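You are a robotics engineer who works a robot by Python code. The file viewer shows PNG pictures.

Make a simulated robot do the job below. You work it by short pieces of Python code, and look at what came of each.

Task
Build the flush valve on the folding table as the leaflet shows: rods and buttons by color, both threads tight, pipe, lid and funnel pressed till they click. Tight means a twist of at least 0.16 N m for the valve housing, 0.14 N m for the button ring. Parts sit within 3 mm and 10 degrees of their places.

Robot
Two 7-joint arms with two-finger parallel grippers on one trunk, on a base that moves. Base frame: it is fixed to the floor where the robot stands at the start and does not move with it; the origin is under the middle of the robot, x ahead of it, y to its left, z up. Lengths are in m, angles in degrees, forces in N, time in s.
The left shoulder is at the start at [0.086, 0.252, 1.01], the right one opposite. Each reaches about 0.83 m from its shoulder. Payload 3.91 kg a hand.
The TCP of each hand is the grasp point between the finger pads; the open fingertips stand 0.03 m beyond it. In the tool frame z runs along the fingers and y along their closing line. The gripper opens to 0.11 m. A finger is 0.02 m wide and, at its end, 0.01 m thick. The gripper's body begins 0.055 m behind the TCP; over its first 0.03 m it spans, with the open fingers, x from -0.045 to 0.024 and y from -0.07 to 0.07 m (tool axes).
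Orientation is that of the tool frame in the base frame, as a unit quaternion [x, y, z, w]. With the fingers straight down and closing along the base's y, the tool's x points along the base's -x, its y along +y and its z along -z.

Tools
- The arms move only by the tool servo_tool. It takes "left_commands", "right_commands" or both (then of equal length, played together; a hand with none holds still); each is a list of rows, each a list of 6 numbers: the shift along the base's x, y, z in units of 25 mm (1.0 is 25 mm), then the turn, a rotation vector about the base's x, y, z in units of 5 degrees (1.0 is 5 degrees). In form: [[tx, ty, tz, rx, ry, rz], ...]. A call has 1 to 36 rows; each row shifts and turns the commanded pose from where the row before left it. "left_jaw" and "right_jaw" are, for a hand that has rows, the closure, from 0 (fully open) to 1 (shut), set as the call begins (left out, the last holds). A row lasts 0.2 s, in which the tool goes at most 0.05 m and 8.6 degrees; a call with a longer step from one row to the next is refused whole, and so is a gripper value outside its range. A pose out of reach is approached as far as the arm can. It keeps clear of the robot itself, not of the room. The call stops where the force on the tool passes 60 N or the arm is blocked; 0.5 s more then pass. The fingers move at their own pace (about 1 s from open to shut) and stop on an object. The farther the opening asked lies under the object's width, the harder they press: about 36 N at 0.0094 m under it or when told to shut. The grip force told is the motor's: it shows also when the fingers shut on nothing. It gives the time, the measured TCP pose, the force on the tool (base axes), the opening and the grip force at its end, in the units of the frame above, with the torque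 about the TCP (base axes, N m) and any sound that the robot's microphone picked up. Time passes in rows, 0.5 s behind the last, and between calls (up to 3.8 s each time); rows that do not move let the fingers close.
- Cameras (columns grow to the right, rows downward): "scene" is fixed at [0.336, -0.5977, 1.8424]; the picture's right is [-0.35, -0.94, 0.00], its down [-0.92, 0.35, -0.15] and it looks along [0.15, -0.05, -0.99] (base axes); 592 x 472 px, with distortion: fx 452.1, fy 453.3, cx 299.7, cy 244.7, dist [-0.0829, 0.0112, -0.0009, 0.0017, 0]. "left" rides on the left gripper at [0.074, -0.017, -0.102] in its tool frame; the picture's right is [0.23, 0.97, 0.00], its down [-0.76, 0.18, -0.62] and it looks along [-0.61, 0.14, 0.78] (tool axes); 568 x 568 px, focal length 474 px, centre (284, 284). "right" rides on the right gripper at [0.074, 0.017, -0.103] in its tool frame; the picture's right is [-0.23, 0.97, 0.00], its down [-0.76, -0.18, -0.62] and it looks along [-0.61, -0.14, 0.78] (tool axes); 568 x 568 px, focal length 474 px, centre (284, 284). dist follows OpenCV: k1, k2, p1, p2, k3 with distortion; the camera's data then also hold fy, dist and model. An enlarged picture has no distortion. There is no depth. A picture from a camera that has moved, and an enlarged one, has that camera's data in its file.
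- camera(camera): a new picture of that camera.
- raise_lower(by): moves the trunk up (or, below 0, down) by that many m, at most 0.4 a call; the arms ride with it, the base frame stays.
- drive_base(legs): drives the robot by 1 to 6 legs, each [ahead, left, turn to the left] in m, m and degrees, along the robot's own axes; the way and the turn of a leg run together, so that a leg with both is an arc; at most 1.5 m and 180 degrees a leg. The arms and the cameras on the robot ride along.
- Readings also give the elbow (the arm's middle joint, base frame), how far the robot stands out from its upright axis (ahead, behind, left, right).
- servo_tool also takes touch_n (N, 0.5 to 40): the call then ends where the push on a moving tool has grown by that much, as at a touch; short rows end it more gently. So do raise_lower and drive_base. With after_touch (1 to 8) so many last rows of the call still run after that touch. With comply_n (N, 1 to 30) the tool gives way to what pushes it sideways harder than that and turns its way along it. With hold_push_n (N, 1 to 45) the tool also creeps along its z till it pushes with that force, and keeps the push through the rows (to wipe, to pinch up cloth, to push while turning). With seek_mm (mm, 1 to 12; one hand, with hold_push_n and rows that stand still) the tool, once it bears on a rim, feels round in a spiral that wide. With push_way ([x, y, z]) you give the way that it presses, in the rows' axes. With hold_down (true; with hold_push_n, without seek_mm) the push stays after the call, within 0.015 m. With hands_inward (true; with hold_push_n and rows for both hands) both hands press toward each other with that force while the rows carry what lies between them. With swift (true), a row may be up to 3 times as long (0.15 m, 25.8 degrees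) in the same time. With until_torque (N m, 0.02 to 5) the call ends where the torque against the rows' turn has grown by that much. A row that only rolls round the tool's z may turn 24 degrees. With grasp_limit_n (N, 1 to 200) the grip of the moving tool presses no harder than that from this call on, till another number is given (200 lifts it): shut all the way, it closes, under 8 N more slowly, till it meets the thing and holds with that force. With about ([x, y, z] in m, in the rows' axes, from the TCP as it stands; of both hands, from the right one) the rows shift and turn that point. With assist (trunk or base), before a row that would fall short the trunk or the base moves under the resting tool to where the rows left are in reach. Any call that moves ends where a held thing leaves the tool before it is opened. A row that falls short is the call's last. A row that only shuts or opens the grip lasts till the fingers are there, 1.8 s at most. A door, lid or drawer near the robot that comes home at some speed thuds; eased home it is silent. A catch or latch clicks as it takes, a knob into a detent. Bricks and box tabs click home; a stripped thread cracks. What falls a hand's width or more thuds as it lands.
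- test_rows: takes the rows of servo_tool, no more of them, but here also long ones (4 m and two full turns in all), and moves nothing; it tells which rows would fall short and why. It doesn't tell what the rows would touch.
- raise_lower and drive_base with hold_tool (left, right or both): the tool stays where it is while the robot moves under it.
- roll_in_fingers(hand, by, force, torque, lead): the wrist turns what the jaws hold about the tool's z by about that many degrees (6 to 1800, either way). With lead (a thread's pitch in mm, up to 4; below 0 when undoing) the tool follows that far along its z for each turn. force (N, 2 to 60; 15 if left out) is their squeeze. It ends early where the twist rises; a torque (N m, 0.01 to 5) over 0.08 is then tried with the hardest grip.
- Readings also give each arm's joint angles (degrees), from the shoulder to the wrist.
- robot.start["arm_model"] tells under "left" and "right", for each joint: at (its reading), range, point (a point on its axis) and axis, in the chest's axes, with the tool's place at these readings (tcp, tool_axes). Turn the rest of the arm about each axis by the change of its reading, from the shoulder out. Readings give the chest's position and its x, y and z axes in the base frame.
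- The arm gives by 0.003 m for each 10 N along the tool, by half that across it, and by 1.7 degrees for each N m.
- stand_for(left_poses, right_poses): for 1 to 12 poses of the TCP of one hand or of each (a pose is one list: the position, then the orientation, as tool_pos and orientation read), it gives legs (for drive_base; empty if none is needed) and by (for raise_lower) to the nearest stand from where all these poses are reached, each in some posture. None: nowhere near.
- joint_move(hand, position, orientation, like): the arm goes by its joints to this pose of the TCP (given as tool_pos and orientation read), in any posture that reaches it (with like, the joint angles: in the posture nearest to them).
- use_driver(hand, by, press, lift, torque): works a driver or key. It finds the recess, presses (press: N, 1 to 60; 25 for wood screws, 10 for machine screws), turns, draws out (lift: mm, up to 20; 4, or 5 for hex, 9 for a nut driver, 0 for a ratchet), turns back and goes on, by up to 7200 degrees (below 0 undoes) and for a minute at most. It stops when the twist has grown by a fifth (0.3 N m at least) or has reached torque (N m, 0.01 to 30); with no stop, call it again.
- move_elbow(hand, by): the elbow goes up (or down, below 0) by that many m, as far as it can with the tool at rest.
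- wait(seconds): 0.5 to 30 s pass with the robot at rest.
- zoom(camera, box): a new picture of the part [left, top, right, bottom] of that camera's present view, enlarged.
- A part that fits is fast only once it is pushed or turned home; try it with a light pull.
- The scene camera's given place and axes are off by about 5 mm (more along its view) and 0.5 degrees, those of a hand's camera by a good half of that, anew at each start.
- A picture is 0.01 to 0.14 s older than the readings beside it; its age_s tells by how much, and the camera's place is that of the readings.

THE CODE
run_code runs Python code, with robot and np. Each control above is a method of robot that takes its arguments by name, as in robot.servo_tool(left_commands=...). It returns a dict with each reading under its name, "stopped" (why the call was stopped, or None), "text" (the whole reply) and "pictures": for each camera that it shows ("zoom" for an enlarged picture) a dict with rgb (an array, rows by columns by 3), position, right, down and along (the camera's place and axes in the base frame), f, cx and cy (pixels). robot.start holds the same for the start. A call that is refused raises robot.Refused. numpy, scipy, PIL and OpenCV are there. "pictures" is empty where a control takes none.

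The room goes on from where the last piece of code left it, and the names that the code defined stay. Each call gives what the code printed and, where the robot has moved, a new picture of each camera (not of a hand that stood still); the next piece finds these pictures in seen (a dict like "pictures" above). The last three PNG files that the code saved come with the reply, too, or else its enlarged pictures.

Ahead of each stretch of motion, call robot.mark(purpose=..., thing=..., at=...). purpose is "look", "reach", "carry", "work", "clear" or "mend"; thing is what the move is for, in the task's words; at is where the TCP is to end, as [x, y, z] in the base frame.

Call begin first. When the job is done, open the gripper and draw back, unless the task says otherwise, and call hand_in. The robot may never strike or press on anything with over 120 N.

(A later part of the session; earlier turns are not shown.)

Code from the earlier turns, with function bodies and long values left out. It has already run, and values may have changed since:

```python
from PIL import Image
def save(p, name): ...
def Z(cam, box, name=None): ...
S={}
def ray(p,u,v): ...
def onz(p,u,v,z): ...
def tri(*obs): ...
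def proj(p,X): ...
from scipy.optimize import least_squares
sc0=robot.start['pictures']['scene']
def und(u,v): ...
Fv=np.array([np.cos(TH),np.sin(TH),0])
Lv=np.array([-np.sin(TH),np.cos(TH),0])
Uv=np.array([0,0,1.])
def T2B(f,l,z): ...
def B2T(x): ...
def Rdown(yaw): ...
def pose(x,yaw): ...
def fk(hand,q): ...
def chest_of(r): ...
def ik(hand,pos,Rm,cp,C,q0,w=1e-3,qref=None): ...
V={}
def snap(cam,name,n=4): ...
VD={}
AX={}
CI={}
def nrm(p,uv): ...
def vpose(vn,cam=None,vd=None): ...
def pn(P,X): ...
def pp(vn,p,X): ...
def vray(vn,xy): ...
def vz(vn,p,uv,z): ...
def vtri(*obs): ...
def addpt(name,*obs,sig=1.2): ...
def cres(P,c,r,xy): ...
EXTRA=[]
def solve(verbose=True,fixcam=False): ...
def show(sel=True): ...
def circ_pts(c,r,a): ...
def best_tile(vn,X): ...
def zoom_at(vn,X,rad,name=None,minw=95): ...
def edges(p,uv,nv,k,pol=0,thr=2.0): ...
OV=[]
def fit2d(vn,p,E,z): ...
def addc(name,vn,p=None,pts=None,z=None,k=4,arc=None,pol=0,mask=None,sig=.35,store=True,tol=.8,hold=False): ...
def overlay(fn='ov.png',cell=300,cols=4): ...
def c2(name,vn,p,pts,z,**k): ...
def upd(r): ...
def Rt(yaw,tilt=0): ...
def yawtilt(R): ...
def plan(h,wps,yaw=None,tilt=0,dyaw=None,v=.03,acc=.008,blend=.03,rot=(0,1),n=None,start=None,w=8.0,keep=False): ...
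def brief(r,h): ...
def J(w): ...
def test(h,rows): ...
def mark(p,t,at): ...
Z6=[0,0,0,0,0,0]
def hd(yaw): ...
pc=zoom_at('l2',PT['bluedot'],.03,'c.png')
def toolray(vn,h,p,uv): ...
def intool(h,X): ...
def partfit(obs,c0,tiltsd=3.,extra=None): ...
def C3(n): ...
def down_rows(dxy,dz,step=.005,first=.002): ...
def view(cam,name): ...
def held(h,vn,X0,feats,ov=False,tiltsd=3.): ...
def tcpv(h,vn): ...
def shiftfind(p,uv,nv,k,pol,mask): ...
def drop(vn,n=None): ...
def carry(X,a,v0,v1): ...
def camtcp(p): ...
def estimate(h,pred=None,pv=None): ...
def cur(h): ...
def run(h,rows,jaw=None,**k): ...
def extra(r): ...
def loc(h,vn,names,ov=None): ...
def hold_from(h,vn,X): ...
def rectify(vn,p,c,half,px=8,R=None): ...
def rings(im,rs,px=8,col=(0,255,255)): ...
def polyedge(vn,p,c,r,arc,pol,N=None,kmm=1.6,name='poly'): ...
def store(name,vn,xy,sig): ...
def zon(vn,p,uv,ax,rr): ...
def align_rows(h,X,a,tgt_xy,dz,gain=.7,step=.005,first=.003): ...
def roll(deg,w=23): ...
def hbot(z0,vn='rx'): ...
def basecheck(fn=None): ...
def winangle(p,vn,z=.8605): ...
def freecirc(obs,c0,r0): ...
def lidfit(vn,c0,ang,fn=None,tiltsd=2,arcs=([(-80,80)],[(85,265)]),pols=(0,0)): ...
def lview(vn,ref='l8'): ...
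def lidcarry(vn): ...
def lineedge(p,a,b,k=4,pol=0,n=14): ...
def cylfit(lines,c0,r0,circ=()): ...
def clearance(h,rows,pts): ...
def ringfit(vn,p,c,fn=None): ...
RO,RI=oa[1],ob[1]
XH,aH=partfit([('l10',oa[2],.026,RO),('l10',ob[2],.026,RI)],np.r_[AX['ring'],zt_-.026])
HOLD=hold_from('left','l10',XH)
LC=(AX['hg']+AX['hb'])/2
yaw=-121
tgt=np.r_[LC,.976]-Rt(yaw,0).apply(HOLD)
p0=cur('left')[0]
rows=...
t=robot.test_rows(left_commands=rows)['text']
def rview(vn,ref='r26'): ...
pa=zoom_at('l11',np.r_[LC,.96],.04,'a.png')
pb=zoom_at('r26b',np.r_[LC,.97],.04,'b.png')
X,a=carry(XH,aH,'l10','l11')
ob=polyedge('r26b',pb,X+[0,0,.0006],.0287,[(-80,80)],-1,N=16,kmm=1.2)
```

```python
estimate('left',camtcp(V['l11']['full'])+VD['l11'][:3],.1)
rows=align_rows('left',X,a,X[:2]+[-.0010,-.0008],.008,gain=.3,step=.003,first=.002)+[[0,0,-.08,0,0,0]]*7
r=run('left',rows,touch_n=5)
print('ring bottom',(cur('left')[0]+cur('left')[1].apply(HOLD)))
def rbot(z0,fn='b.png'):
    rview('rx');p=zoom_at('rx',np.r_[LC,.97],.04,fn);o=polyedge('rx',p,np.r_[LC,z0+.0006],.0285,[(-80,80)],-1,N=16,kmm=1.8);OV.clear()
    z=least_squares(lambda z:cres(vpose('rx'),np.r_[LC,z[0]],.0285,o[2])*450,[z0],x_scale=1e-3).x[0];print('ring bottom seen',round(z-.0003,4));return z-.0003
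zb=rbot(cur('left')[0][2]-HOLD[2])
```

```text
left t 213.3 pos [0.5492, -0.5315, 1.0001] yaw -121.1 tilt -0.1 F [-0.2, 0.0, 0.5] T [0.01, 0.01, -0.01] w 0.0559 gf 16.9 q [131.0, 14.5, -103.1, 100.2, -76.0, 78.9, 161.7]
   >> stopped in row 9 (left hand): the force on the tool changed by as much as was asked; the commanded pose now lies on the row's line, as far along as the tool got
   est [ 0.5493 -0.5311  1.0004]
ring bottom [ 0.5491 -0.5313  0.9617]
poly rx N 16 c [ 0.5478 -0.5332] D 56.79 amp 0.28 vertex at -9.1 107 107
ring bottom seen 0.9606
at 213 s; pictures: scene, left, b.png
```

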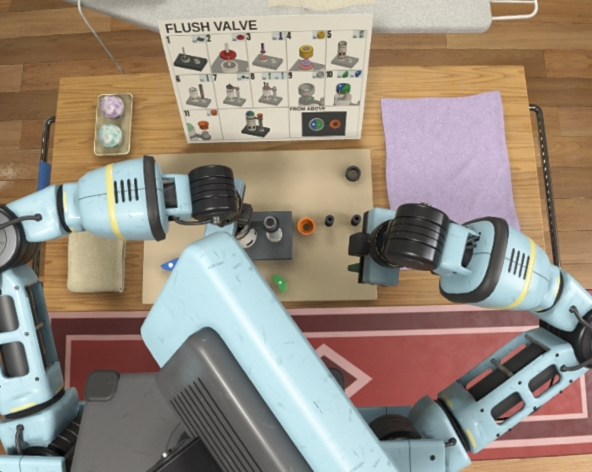

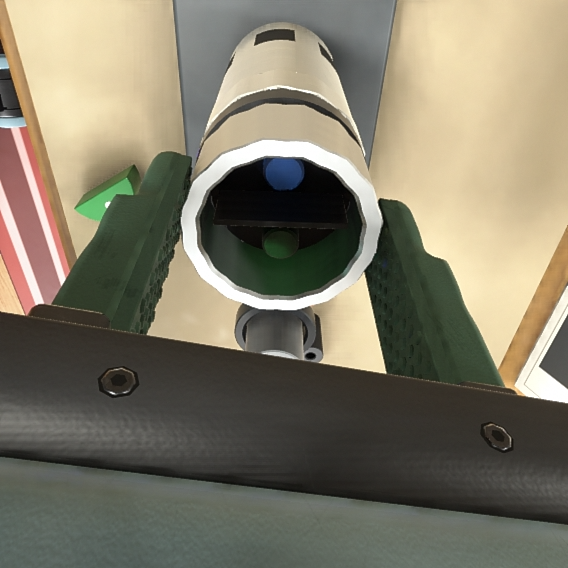

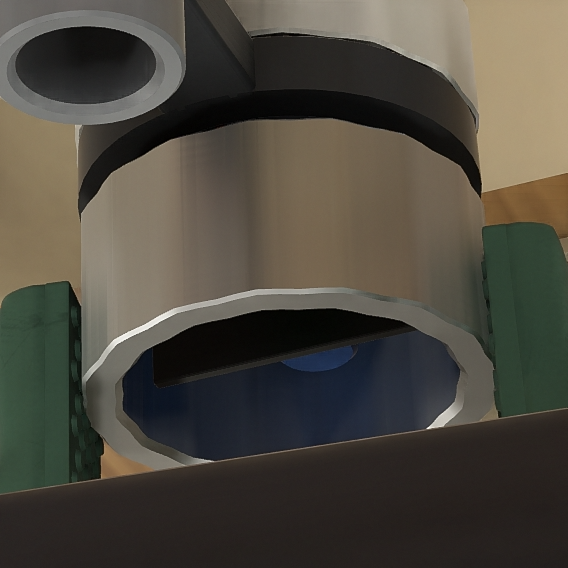

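```python
rows=roll(-324,11);test('left',rows)
mark('work','screw the button ring tight',cur('left')[0]-[0,0,.004])
r=run('left',rows,hold_push_n=4,until_torque=.12,grasp_limit_n=7)
zb=rbot(zb-.002)
```

```text
test: every row is in reach
left t 219.8 pos [0.5489, -0.5304, 0.9979] yaw -85.1 tilt 0.1 F [0.0, -0.1, 2.5] T [0.03, 0.0, 0.01] w 0.0566 gf 8.6 q [116.7, 15.7, -86.9, 100.1, -87.6, 93.2, -160.3]
   est [ 0.5486 -0.5303  0.9981]
poly rx N 16 c [ 0.5493 -0.5314] D 57.37 amp 0.27 vertex at 5.1 88 107
ring bottom seen 0.9588
at 220 s; pictures: scene, left, b.png
```

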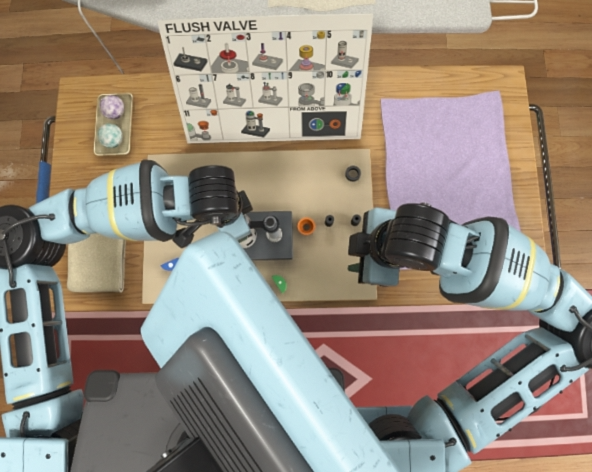

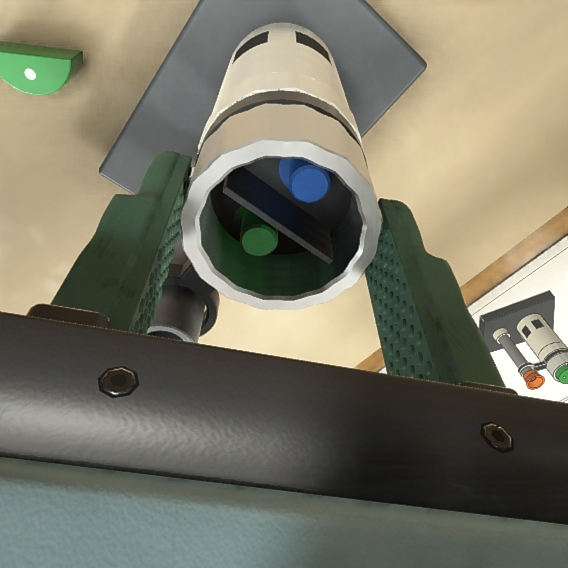

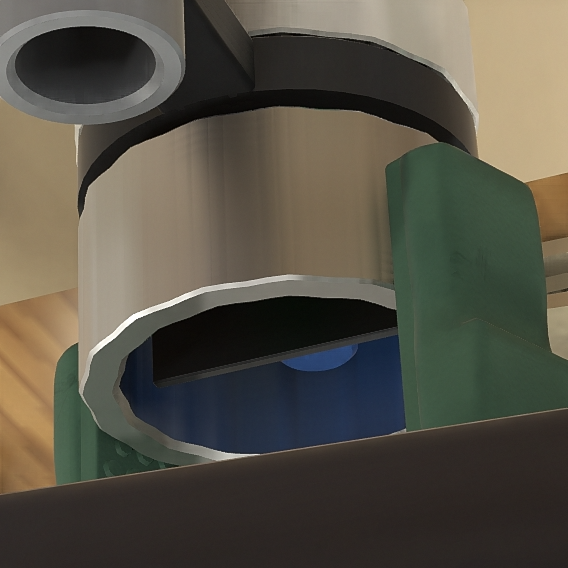

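```python
r=run('left',[Z6,[0,-.012,.06,0,0,0]]+roll(324),jaw=J(.066))
rows=[Z6]+roll(-324,10);print(len(rows))
r=run('left',rows,jaw=1,hold_push_n=4,until_torque=.12,grasp_limit_n=7)
zb=rbot(zb-.0018)
```

```text
left t 224.1 pos [0.5485, -0.5306, 0.9974] yaw -120.9 tilt -0.1 F [-0.2, 0.2, 0.4] T [-0.03, -0.02, -0.04] w 0.0656 gf 0.0 q [123.2, 15.6, -94.6, 100.4, -82.7, 86.3, 163.5]
   est [ 0.5485 -0.5306  0.9986]
35
left t 232.4 pos [0.5489, -0.5312, 0.9959] yaw -85.4 tilt -0.1 F [-0.1, -1.3, 3.8] T [0.01, -0.02, 0.06] w 0.0575 gf 7.2 q [114.8, 15.5, -85.4, 100.1, -89.2, 94.8, -160.4]
   est [ 0.5486 -0.5309  0.9957]
poly rx N 16 c [ 0.549  -0.5317] D 57.28 amp 0.30 vertex at -4.0 84 107
ring bottom seen 0.957
at 232 s; pictures: scene, b.png
```

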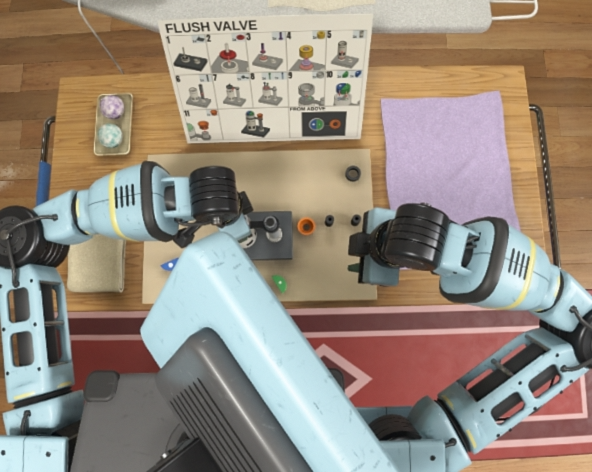

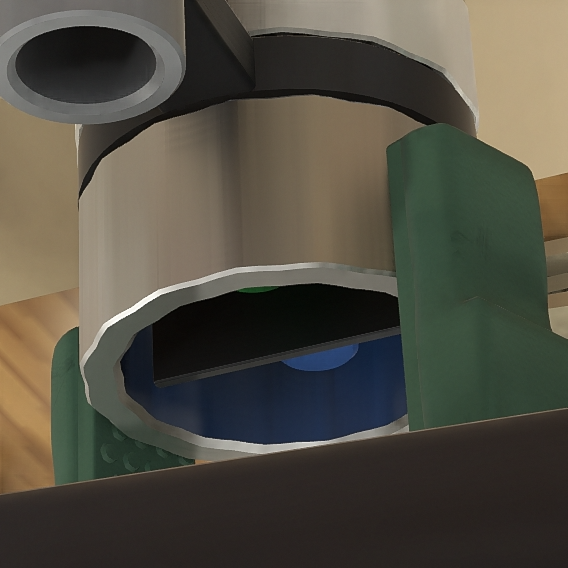

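```python
r=run('left',[Z6,[0,0,.06,0,0,0]]+roll(135),jaw=J(.066))
rows=[Z6]+roll(-125,4);print(len(rows))
r=run('left',rows,jaw=1,hold_push_n=4,until_torque=.12,grasp_limit_n=7)
zb=rbot(zb-.0004)
```

```text
left t 234.8 pos [0.5484, -0.5311, 0.996] yaw 49.8 tilt 0.0 F [0.5, -0.1, -0.3] T [0.03, -0.02, -0.01] w 0.0664 gf 0.0 q [115.0, 15.6, -85.5, 99.9, -88.6, 94.6, -25.3]
   est [ 0.5484 -0.5307  0.9965]
34
left t 239.8 pos [0.5487, -0.5313, 0.9958] yaw -3.9 tilt -0.0 F [1.2, 0.5, -0.1] T [0.0, -0.01, -0.04] w 0.0574 gf 8.5 q [114.4, 15.4, -84.9, 100.0, -89.4, 95.2, -79.0]
   >> stopped in row 16 (left hand): the torque grew by the amount asked; the commanded pose is now the measured one
   est [ 0.5492 -0.5305  0.9963]
poly rx N 16 c [ 0.549  -0.5317] D 57.17 amp 0.28 vertex at 8.9 79 107
ring bottom seen 0.9566
at 240 s; pictures: scene, left, b.png
```

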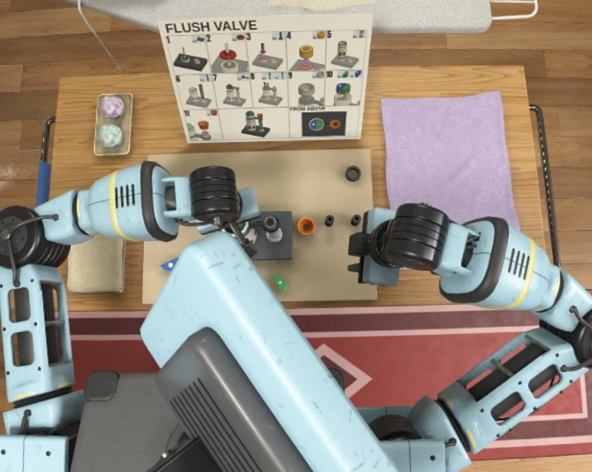

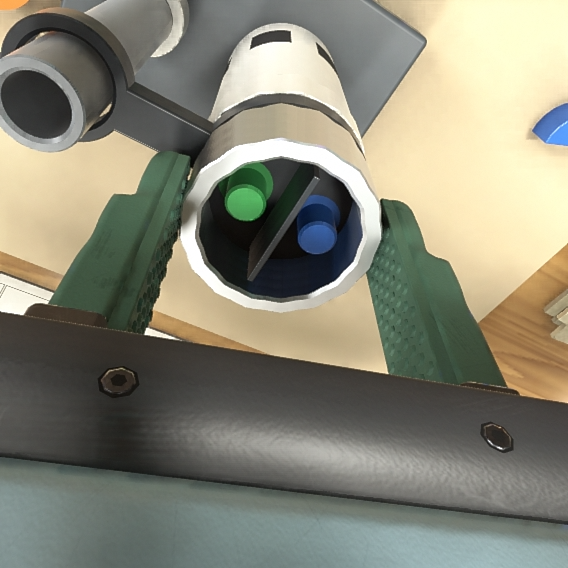

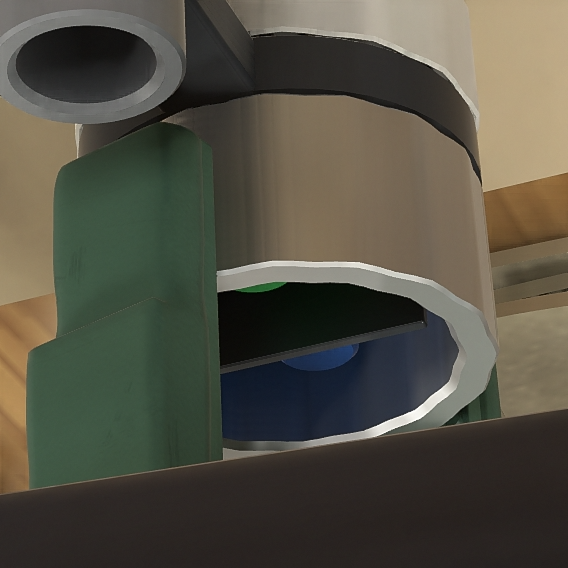

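```python
r=run('left',[[0,0,0,0,0,-.12]]*14+[Z6]*2,hold_push_n=4,until_torque=.3,grasp_limit_n=10)
zb=rbot(zb)
```

```text
left t 244.3 pos [0.5487, -0.5312, 0.9955] yaw -11.9 tilt 0.1 F [1.1, -0.1, 4.5] T [0.03, -0.02, 0.18] w 0.0574 gf 8.9 q [114.3, 15.5, -84.8, 100.1, -89.7, 95.2, -87.0]
   >> left_mean force: [0.08, 0.67, 3.73]
   >> right_mean force: [0.05, -0.24, -0.19]
   est [ 0.5484 -0.5309  0.9955]
poly rx N 16 c [ 0.5492 -0.5319] D 57.38 amp 0.27 vertex at 1.9 86 107
ring bottom seen 0.9566
at 244 s; pictures: scene, left, b.png
```

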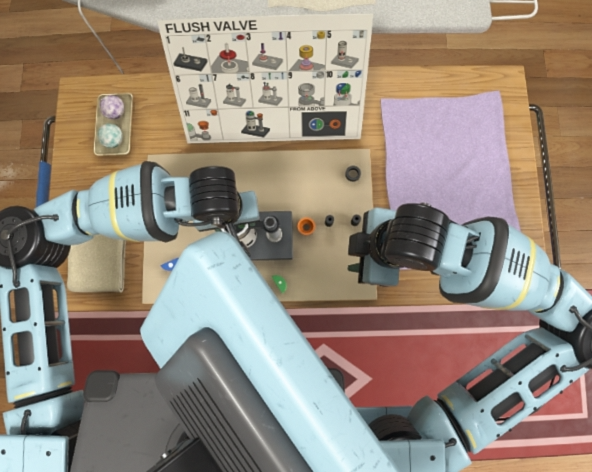

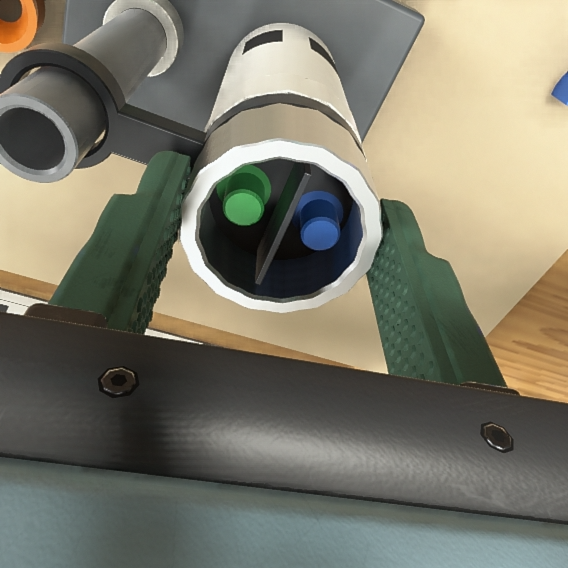

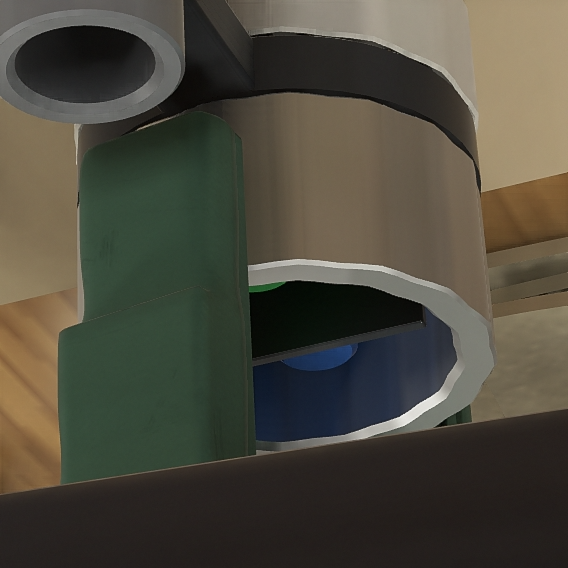

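```python
r=run('left',[[0,0,0,0,0,-.12]]*10+[Z6],hold_push_n=4,until_torque=.14,grasp_limit_n=10)
zb=rbot(zb)
# button outlines
pg_=[t for t in V['r26b']['tiles']][-1]
ims=[]
for vn,p,n in(('l2',pc,'bd.dot'),('s0',S['L2'],'bd.dot'),('r26b',best_tile('r26b',circ_pts(C3('gd.dot'),.02,np.arange(6.3))),'gd.dot'),('s0',S['G'],'gd.dot')):
    ims.append(rectify(vn,p,C3(n)-[0,0,.0003],.03,10))
Image.fromarray(np.vstack([np.hstack(ims[:2]),np.hstack(ims[2:])])).save('a.png');show(['bd','gd'])
```

```text
left t 246.8 pos [0.5479, -0.5309, 0.9942] yaw -17.8 tilt 0.4 F [-0.1, 0.4, 4.3] T [0.02, -0.01, 0.1] w 0.0571 gf 7.9 q [114.1, 15.6, -84.9, 100.4, -90.0, 95.0, -92.8]
   est [ 0.5481 -0.531   0.9944]
poly rx N 16 c [ 0.549 -0.532] D 57.07 amp 0.27 vertex at 0.8 86 107
ring bottom seen 0.9565
  A bd [ 0.5476 -0.3527] [0.35 0.33] {'dot': (0.8324, 10.08)}
  A gd [ 0.4207 -0.5703] [0.25 0.25] {'dot': (0.8325, 5.74)}
at 247 s; pictures: scene, left, b.png, a.png
```

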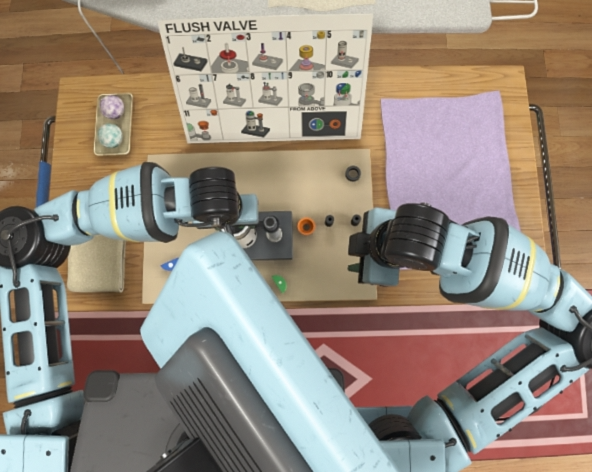

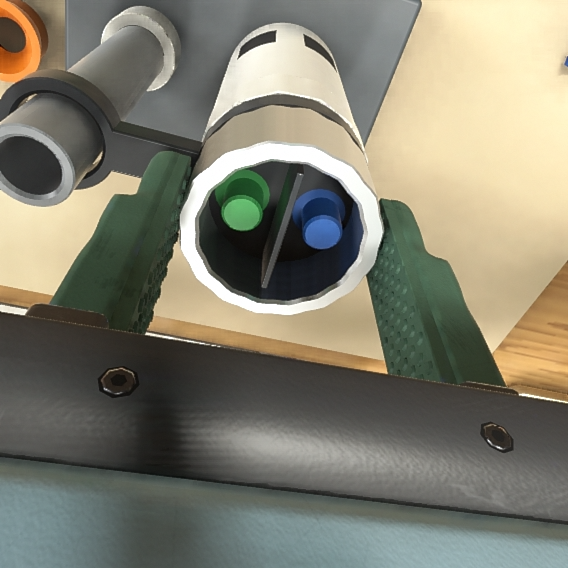

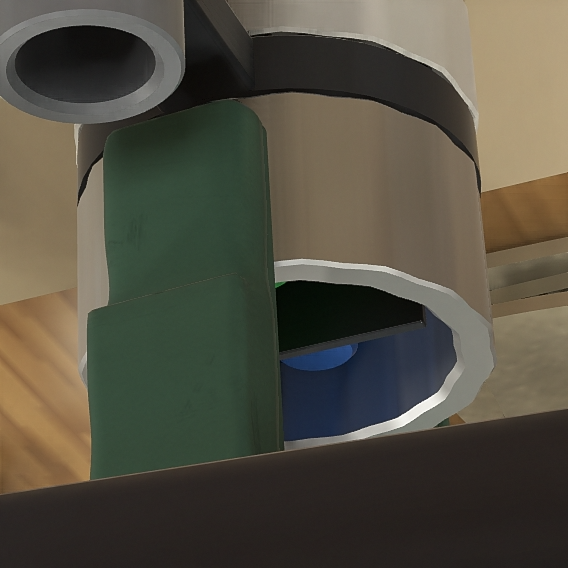

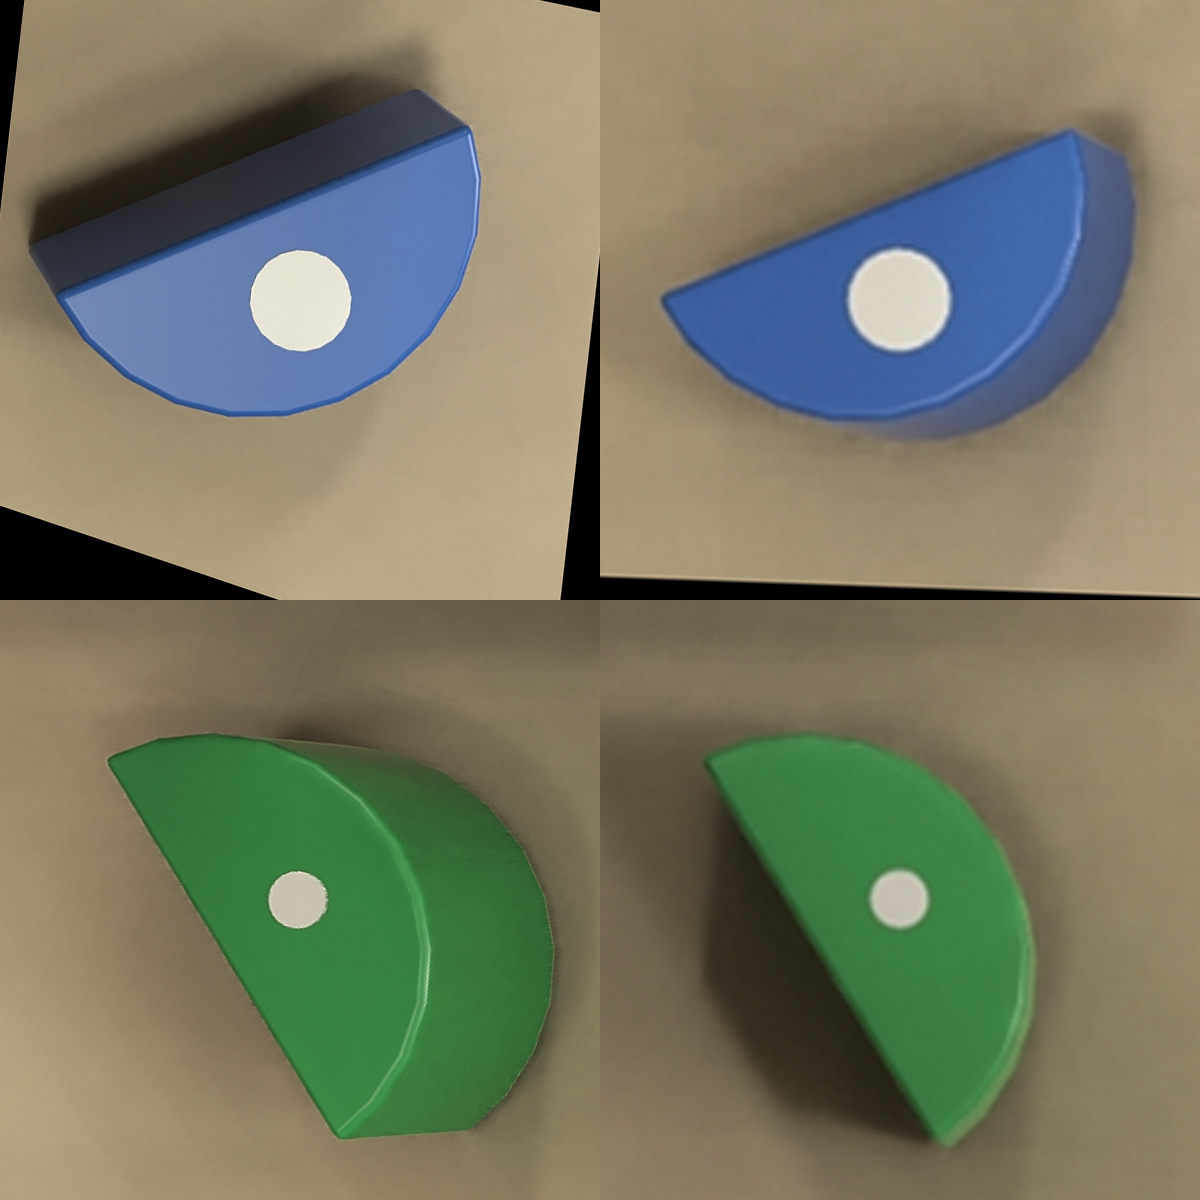

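```python
r=run('left',[Z6]*3+[[0,0,0,0,0,-.1]]*11+[Z6],jaw=1,hold_push_n=3,until_torque=.24,grasp_limit_n=22)
zb=rbot(zb)
```

```text
left t 250.9 pos [0.548, -0.5309, 0.994] yaw -23.3 tilt -0.0 F [-0.3, 0.1, 2.0] T [0.04, 0.01, 0.2] w 0.0563 gf 19.4 q [114.1, 15.5, -84.8, 100.1, -89.8, 95.2, -98.3]
   est [ 0.5485 -0.5309  0.9941]
poly rx N 16 c [ 0.549  -0.5319] D 57.02 amp 0.27 vertex at -3.5 92 107
ring bottom seen 0.9565
at 251 s; pictures: scene, left, b.png
```

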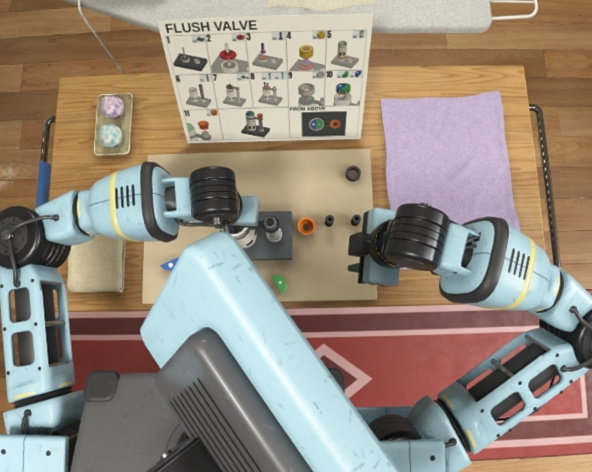

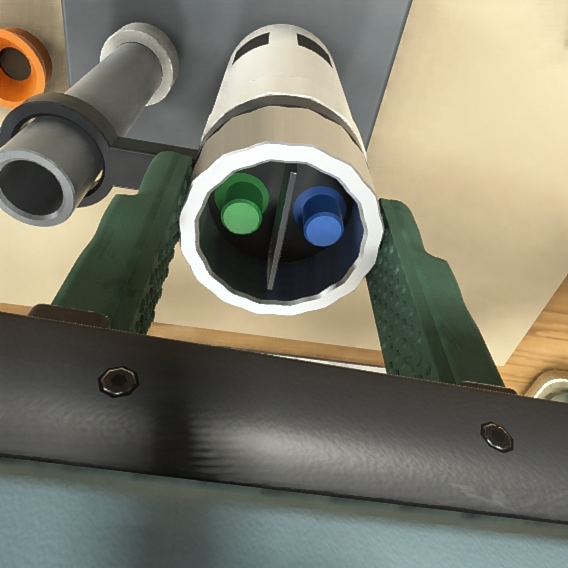

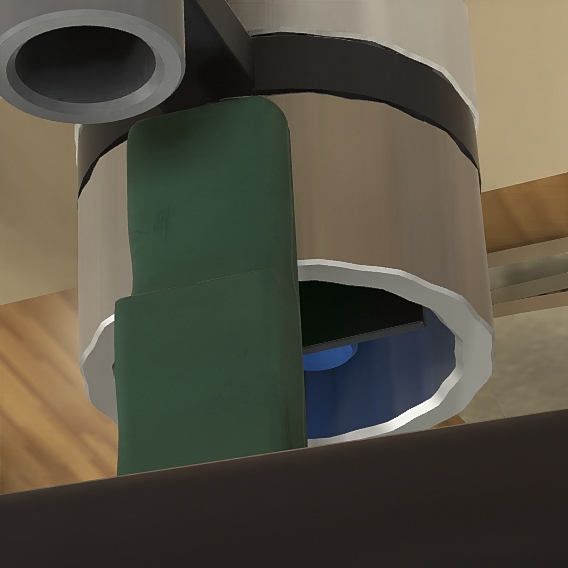

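```python
r=run('left',[[0,0,0,0,0,-.1]]*6+[Z6],hold_push_n=3,until_torque=.12,grasp_limit_n=22)
zb=rbot(zb)
def px2w(n,u,v): return C3(n)[:2]+((u-300)*1e-4*(-Lv)+(v-300)*1e-4*(-Fv))[:2]
BT={}
for nm,n,c1,c2_,arc in(('blue','bd.dot',(58,297),(472,124),[(482,180),(478,235),(462,290),(432,337),(390,375),(340,402),(286,416),(229,416),(175,402),(128,376),(87,340)]),('green','gd.dot',(107,161),(341,540),[(160,140),(216,134),(270,143),(322,166),(367,203),(402,246),(424,297),(432,352),(427,406),(408,460),(379,505)])):
    A,B=px2w(n,*c1),px2w(n,*c2_);Q=np.array([px2w(n,*q) for q in arc]+[A,B]);m=Q.mean(0);s=np.linalg.lstsq(np.c_[2*(Q-m),np.ones(len(Q))],((Q-m)**2).sum(1),rcond=None)[0];c=m+s[:2];rr=np.sqrt(s[2]+s[0]**2+s[1]**2)
    t=(B-A)/np.linalg.norm(B-A);nn=np.array([t[1],-t[0]]);nn*=np.sign(nn@(C3(n)[:2]-A))
    BT[nm]=dict(c=c,n=nn,ang=np.degrees(np.arctan2(nn[1],nn[0])));print(nm,c,'R',rr,'flat at',(A-c)@nn,'dot at',(C3(n)[:2]-c)@nn,(C3(n)[:2]-c)@t,'len',np.linalg.norm(B-A),'ang',BT[nm]['ang'])
```

```text
left t 252.9 pos [0.548, -0.5309, 0.994] yaw -26.1 tilt 0.2 F [0.3, 0.0, 2.9] T [-0.02, 0.02, 0.25] w 0.0563 gf 19.5 q [114.1, 15.5, -84.8, 100.3, -90.0, 95.2, -101.1]
   est [ 0.5484 -0.5309  0.9945]
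poly rx N 16 c [ 0.549  -0.5318] D 57.00 amp 0.28 vertex at -6.3 95 107
ring bottom seen 0.9566
blue [ 0.5591 -0.3523] R 0.022494794981031036 flat at 0.0018863921293597278 dot at 0.011493861759465577 -0.00023733933740430763 len 0.044869254506844675 ang -176.82119890317995
green [ 0.4182 -0.5597] R 0.02239801144699684 flat at 0.0017791546833229137 dot at 0.010898907350363533 -0.0002165087742571888 len 0.04454177814142587 ang -77.80822692245549
at 253 s; pictures: scene, b.png
```

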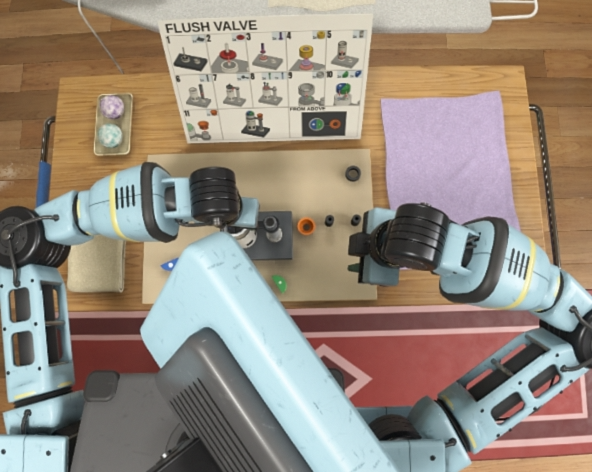

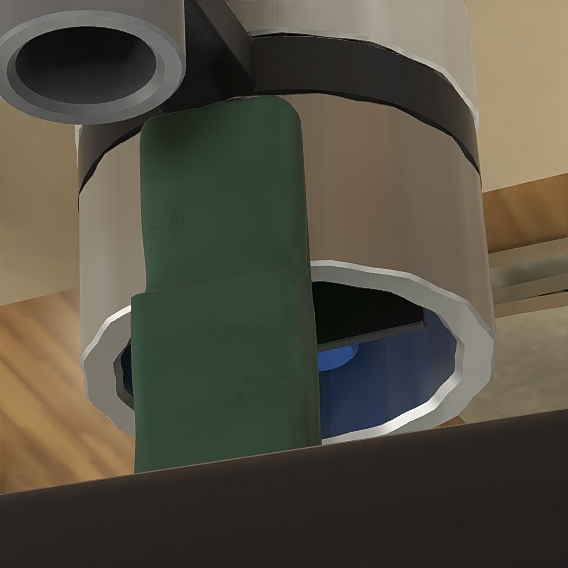

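```python
view('left','l12');p=zoom_at('l12',np.r_[LC,.98],.034);ct=np.r_[LC,.9825]
oa,ob=ringfit('l12',p,ct);Xr,ar=partfit([('l12',oa[2],.026,RO),('l12',ob[2],.026,RI)],ct-[0,0,.026])
im=rings(rectify('l12',p,Xr+[0,0,.0245],.03,10),[.0225,.0235],10);im=np.clip(255*(im/255.)**.6,0,255).astype(np.uint8);Image.fromarray(im).save('a.png')
mark('clear','button ring',cur('left')[0]+[0,0,.01])
r=run('left',[Z6,[0,0,.15,0,0,0],[0,0,.25,0,0,0]],jaw=J(.066))
B=BT['blue'];g=np.r_[B['c']+B['n']*.0122,.8545];p0=cur('left')[0];yaw=B['ang']+270
rows=plan('left',[np.r_[p0[:2],1.045],np.r_[p0[:2]*.45+g[:2]*.55,1.04],np.r_[g[:2],.95],g],yaw=yaw,tilt=0,blend=[.015,.04,.04],rot=(.08,.8));print(len(rows));t=robot.test_rows(left_commands=rows)['text'];print(t);print(clearance('left',rows,ct))
assert t.startswith('every')
mark('reach','blue button',g);r=run('left',rows)
view('left','l13');p1=zoom_at('l13',C3('bd.dot'),.03,'b.png');addc('bd.dot','l13',p1,pol=-1);OV.clear();solve(['bd']);print(hold_from('left','l13',np.r_[B['c']+B['n']*.0122,.8322]))
```

```text
out l12 N 16 c [ 0.5503 -0.5313] D 57.36 amp 0.28 vertex at -6.3 129 157
in l12 N 16 c [ 0.5503 -0.5313] D 49.14 amp 0.24 vertex at -6.2 175 240
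part [ 0.549  -0.531   0.9585] lean deg [-0.01 -0.05] rms 0.14 sd [0.11 0.06 0.11] [0.11 0.12]
left t 254.1 pos [0.5482, -0.5302, 1.0021] yaw -26.7 tilt 0.1 F [-0.6, -0.4, 0.2] T [0.02, -0.03, -0.03] w 0.0662 gf 0.0 q [114.8, 15.5, -84.2, 100.2, -89.1, 95.9, -101.6]
   est [ 0.5485 -0.5305  1.0035]
30
every row is in reach
[(0.001, 0.975), (0.001, 0.978), (0.001, 0.984), (0.001, 0.992), (0.001, 1.003), (0.008, 1.013), (0.022, 1.014), (0.037, 1.013), (0.051, 1.012), (0.065, 1.012), (0.079, 1.009), (0.092, 1.004), (0.105, 0.998), (0.116, 0.989), (0.126, 0.979), (0.136, 0.968), (0.145, 0.958), (0.154, 0.947), (0.163, 0.935), (0.17, 0.923), (0.174, 0.91), (0.177, 0.896), (0.178, 0.881), (0.178, 0.867), (0.178, 0.854), (0.178, 0.843), (0.178, 0.835), (0.178, 0.829), (0.178, 0.826), (0.178, 0.825)]
left t 260.3 pos [0.5478, -0.3549, 0.8549] yaw 93.3 tilt -0.1 F [0.5, -0.1, -0.1] T [-0.03, 0.01, -0.01] w 0.0662 gf 0.1 q [100.5, 46.1, -95.5, 124.7, -107.4, 82.7, 13.9]
   est [ 0.547  -0.3537  0.8552]
rms 0.263 n 3462 it 6
scene [-4.8   6.26  1.72] [ 0.083 -0.334  0.923] +- [0.75 0.77 1.24] [0.043 0.041 0.046]
left [0.31 1.11 1.91] [-0.001  0.146 -0.094] +- [0.32 0.66 0.79] [0.045 0.042 0.042]
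right [-0.1  -0.72 -1.84] [ 0.22  -0.076 -0.261] +- [0.23 0.66 0.73] [0.032 0.039 0.04 ]
  high yel.out l1 0.82
  A bd [ 0.5474 -0.3525] [0.27 0.27] {'dot': (0.8322, 10.09)}
[-0.001  -0.0003  0.0226]
at 260 s; pictures: scene, left, a.png, b.png
```

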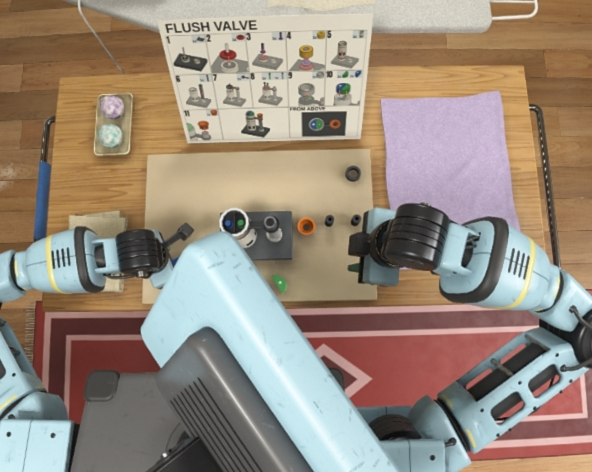

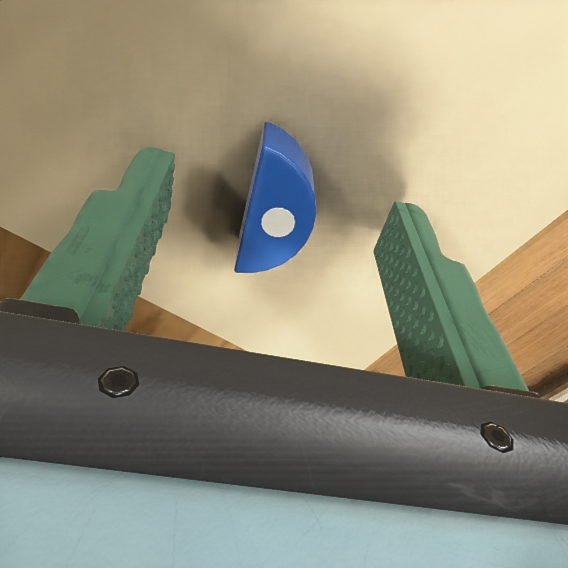

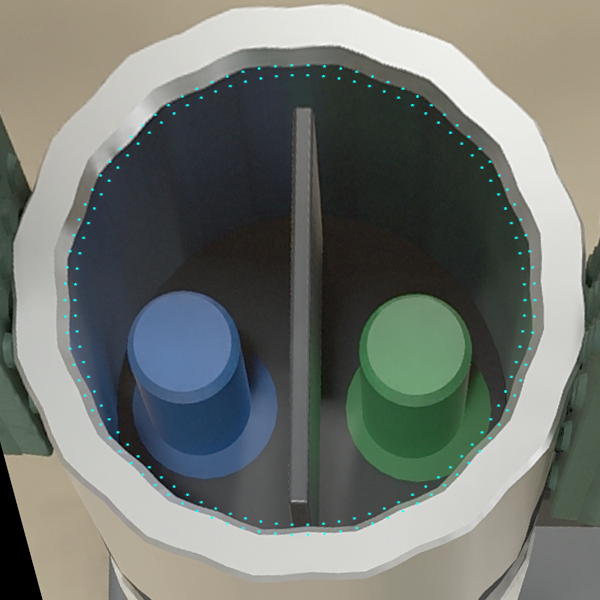

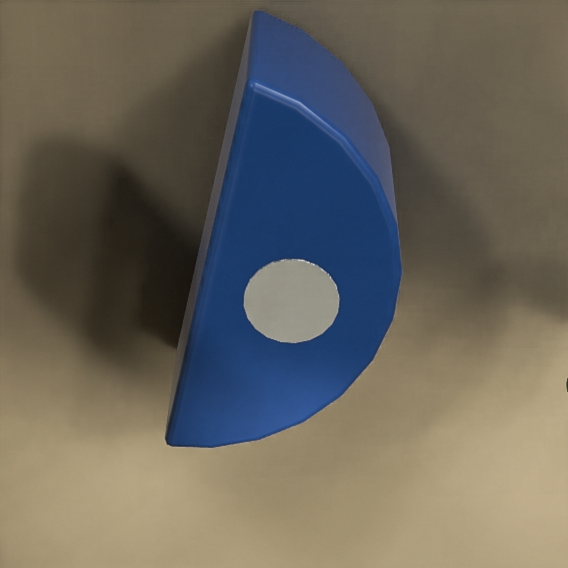

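```python
r=run('left',[Z6],jaw=1,grasp_limit_n=18)
view('scene','s5');V['s5']['full']=sc0;rview('r26c');AX['rt']=LC.copy();CI['rt.in']=np.array([.9828,.0243]);CI['rt.out']=np.array([.9828,.0284])
store('rt.in','l12',ob[2],.5/1000);store('rt.out','l12',oa[2],.5/1000)
ps=zoom_at('s5',ct,.04,'a.png');pr=zoom_at('r26c',ct,.04,'b.png')
o=polyedge('s5',ps,C3('rt.out'),.0284,[(110,250)],(0,0,-1),N=16,kmm=1.2);store('rt.out','s5',o[2],.7/2900)
o=polyedge('r26c',pr,C3('rt.in'),.0243,[(90,270)],1,N=16,kmm=1.0)
addc('gd.dot','r26c',zoom_at('r26c',C3('gd.dot'),.012),pol=(-1,0,-1));addc('pp.top','r26c',zoom_at('r26c',C3('pp.top'),.02),arc=[(120,260)],mm=1)
EXTRA.append(({('I','rt.in'),('I','rt.out'),('A','rt'),('A','lf')},lambda P:np.r_[(CI['rt.in'][0]-CI['rt.out'][0])/.0001,(AX['rt']-AX['lf'])/.0002]))
solve(['rt','lf']);print(VD['l12'])
view('left','l14');p1=zoom_at('l14',C3('bd.dot'),.03,'c.png');overlay('b.png',cols=4,cell=250)
```

```text
left t 262.5 pos [0.5478, -0.355, 0.8547] yaw 93.3 tilt -0.2 F [-0.5, 0.2, 0.2] T [-0.01, -0.03, 0.01] w 0.0202 gf 16.6 q [100.5, 46.1, -95.5, 124.7, -107.4, 82.7, 13.9]
   >> left_mean force: [0.14, 0.08, 0.07]
   >> right_mean force: [0.0, 0.05, -0.11]
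   est [ 0.547  -0.354   0.8553]
poly s5 N 16 c [ 0.5491 -0.5314] D 56.61 amp 0.28 vertex at -6.0 93 94
poly r26c N 16 c [ 0.5484 -0.5326] D 47.65 amp 0.17 vertex at -6.3 55 120
rms 0.261 n 3605 it 1
scene [-4.89  6.41  1.82] [ 0.09  -0.33   0.925] +- [0.73 0.75 1.22] [0.042 0.04  0.045]
left [0.29 1.07 1.98] [-0.002  0.147 -0.093] +- [0.3  0.64 0.77] [0.044 0.041 0.042]
right [-0.09 -0.72 -1.82] [ 0.218 -0.077 -0.258] +- [0.23 0.65 0.72] [0.032 0.038 0.039]
  high yel.out l1 0.81
  A lf [ 0.5491 -0.5314] [0.21 0.22] {'top': (0.9562, 57.85)}
  A rt [ 0.549  -0.5314] [0.26 0.24] {'in': (0.9837, 48.45), 'out': (0.9837, 56.49)}
[-0.     -0.0001 -0.0002 -0.      0.0001 -0.    ]
at 263 s; pictures: scene, left, a.png, c.png, b.png
```

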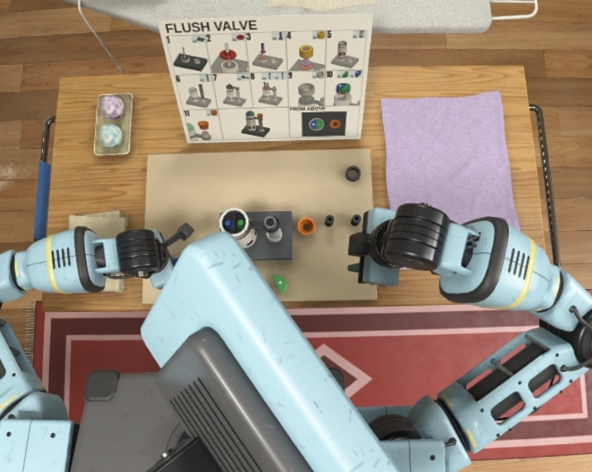

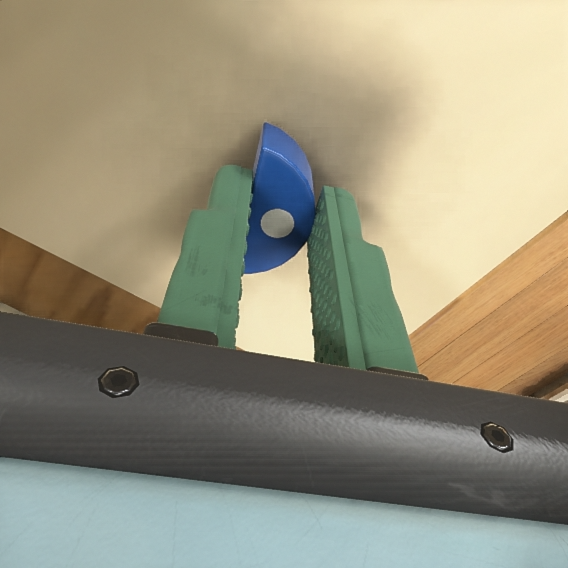

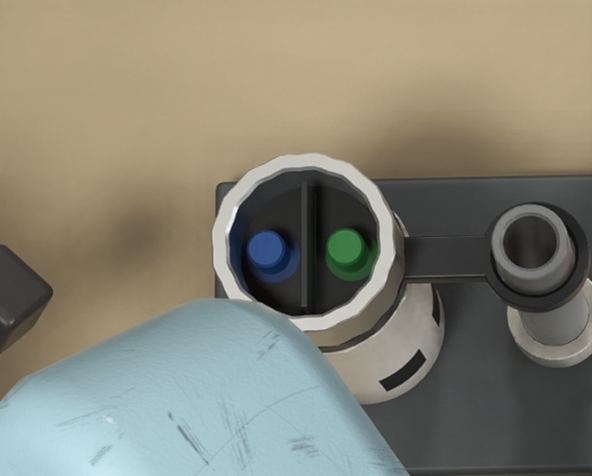

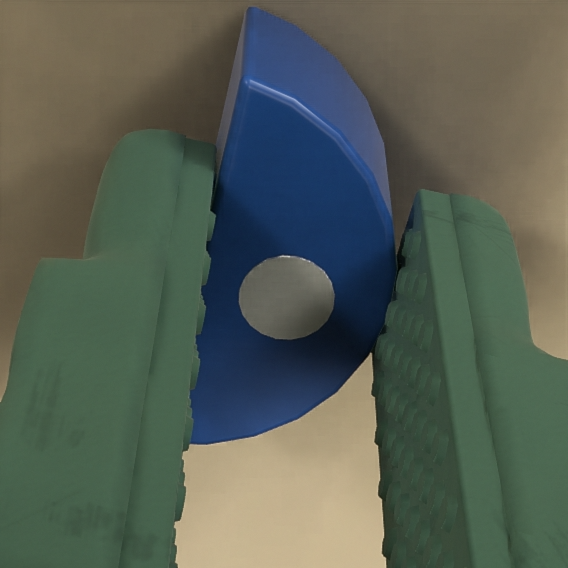

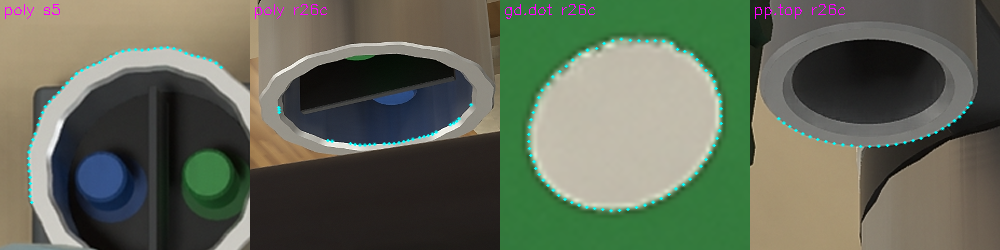

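```python
VD['l14']=VD['l13']+np.r_[np.array(V['l13']['full']['position'])-V['l14']['full']['position'],0,0,0]
od=addc('bd.dot','l14',p1,pol=-1,store=False);OV.clear();print(od[:2])
k14=vz('l14',p1,(249.5,80.5),.832);k13=vz('l13',V['l13']['tiles'][0],(254,83.5),.832)
an=lambda d:np.degrees(np.arctan2(d[1],d[0]))
dang=an(k14-od[0])-an(k13-C3('bd.dot'));print('turn in grasp',dang)
angH=BT['blue']['ang']+dang;XH=od[0]-hd(angH)*.0114;nH=hd(angH)   # circle centre, on the top face
HOLD=hold_from('left','l14',XH);print(HOLD)
FIN=-20.15;dy=(FIN+90-angH+180)%360-180;yaw=yawtilt(cur('left')[1])[0]+dy;print(dy,yaw)
PC=(AX['rt']+AX['lf'])/2
tgt=np.r_[PC,.9835+.019+.005]-Rt(yaw,0).apply(HOLD);estimate('left',camtcp(V['l14']['full'])+VD['l14'][:3],.1);p0=cur('left')[0]
rows=plan('left',[np.r_[p0[:2],tgt[2]+.02],tgt+[0,0,.02],tgt],dyaw=dy,keep=True,blend=[.08,.015],rot=(.1,.85),v=.026,acc=.005);print(len(rows));t=robot.test_rows(left_commands=rows)['text'];print(t)
assert t.startswith('every')
mark('carry','blue button into the ring',tgt-[0,0,.013]);r=run('left',rows)
view('left','l15');X,n_=carry(XH,nH,'l14','l15');print(X,an(n_),np.degrees(carry(XH,Uv,'l14','l15')[1][:2]))
pa=zoom_at('l15',np.r_[PC,.99],.036,'a.png');rview('r26d');pb=zoom_at('r26d',np.r_[PC,.985],.04,'b.png')
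```

```text
(array([ 0.5476, -0.3522,  0.8322]), np.float64(0.005077575867961669))
turn in grasp -0.15505765077146805
[-0.0017 -0.0123  0.0226]
-113.17374344604855 -19.849426670681723
27
every row is in reach
left t 268.2 pos [0.5532, -0.5207, 1.0301] yaw -19.8 tilt 0.2 F [-0.6, 0.5, 0.5] T [0.0, 0.01, -0.02] w 0.0199 gf 16.7 q [117.3, 17.3, -82.7, 101.1, -86.1, 97.7, -95.1]
   est [ 0.5525 -0.5195  1.0302]
[ 0.5507 -0.5308  1.0078] 70.01760671468506 [-0.3694 -0.1533]
at 268 s; pictures: scene, left, a.png, b.png
```

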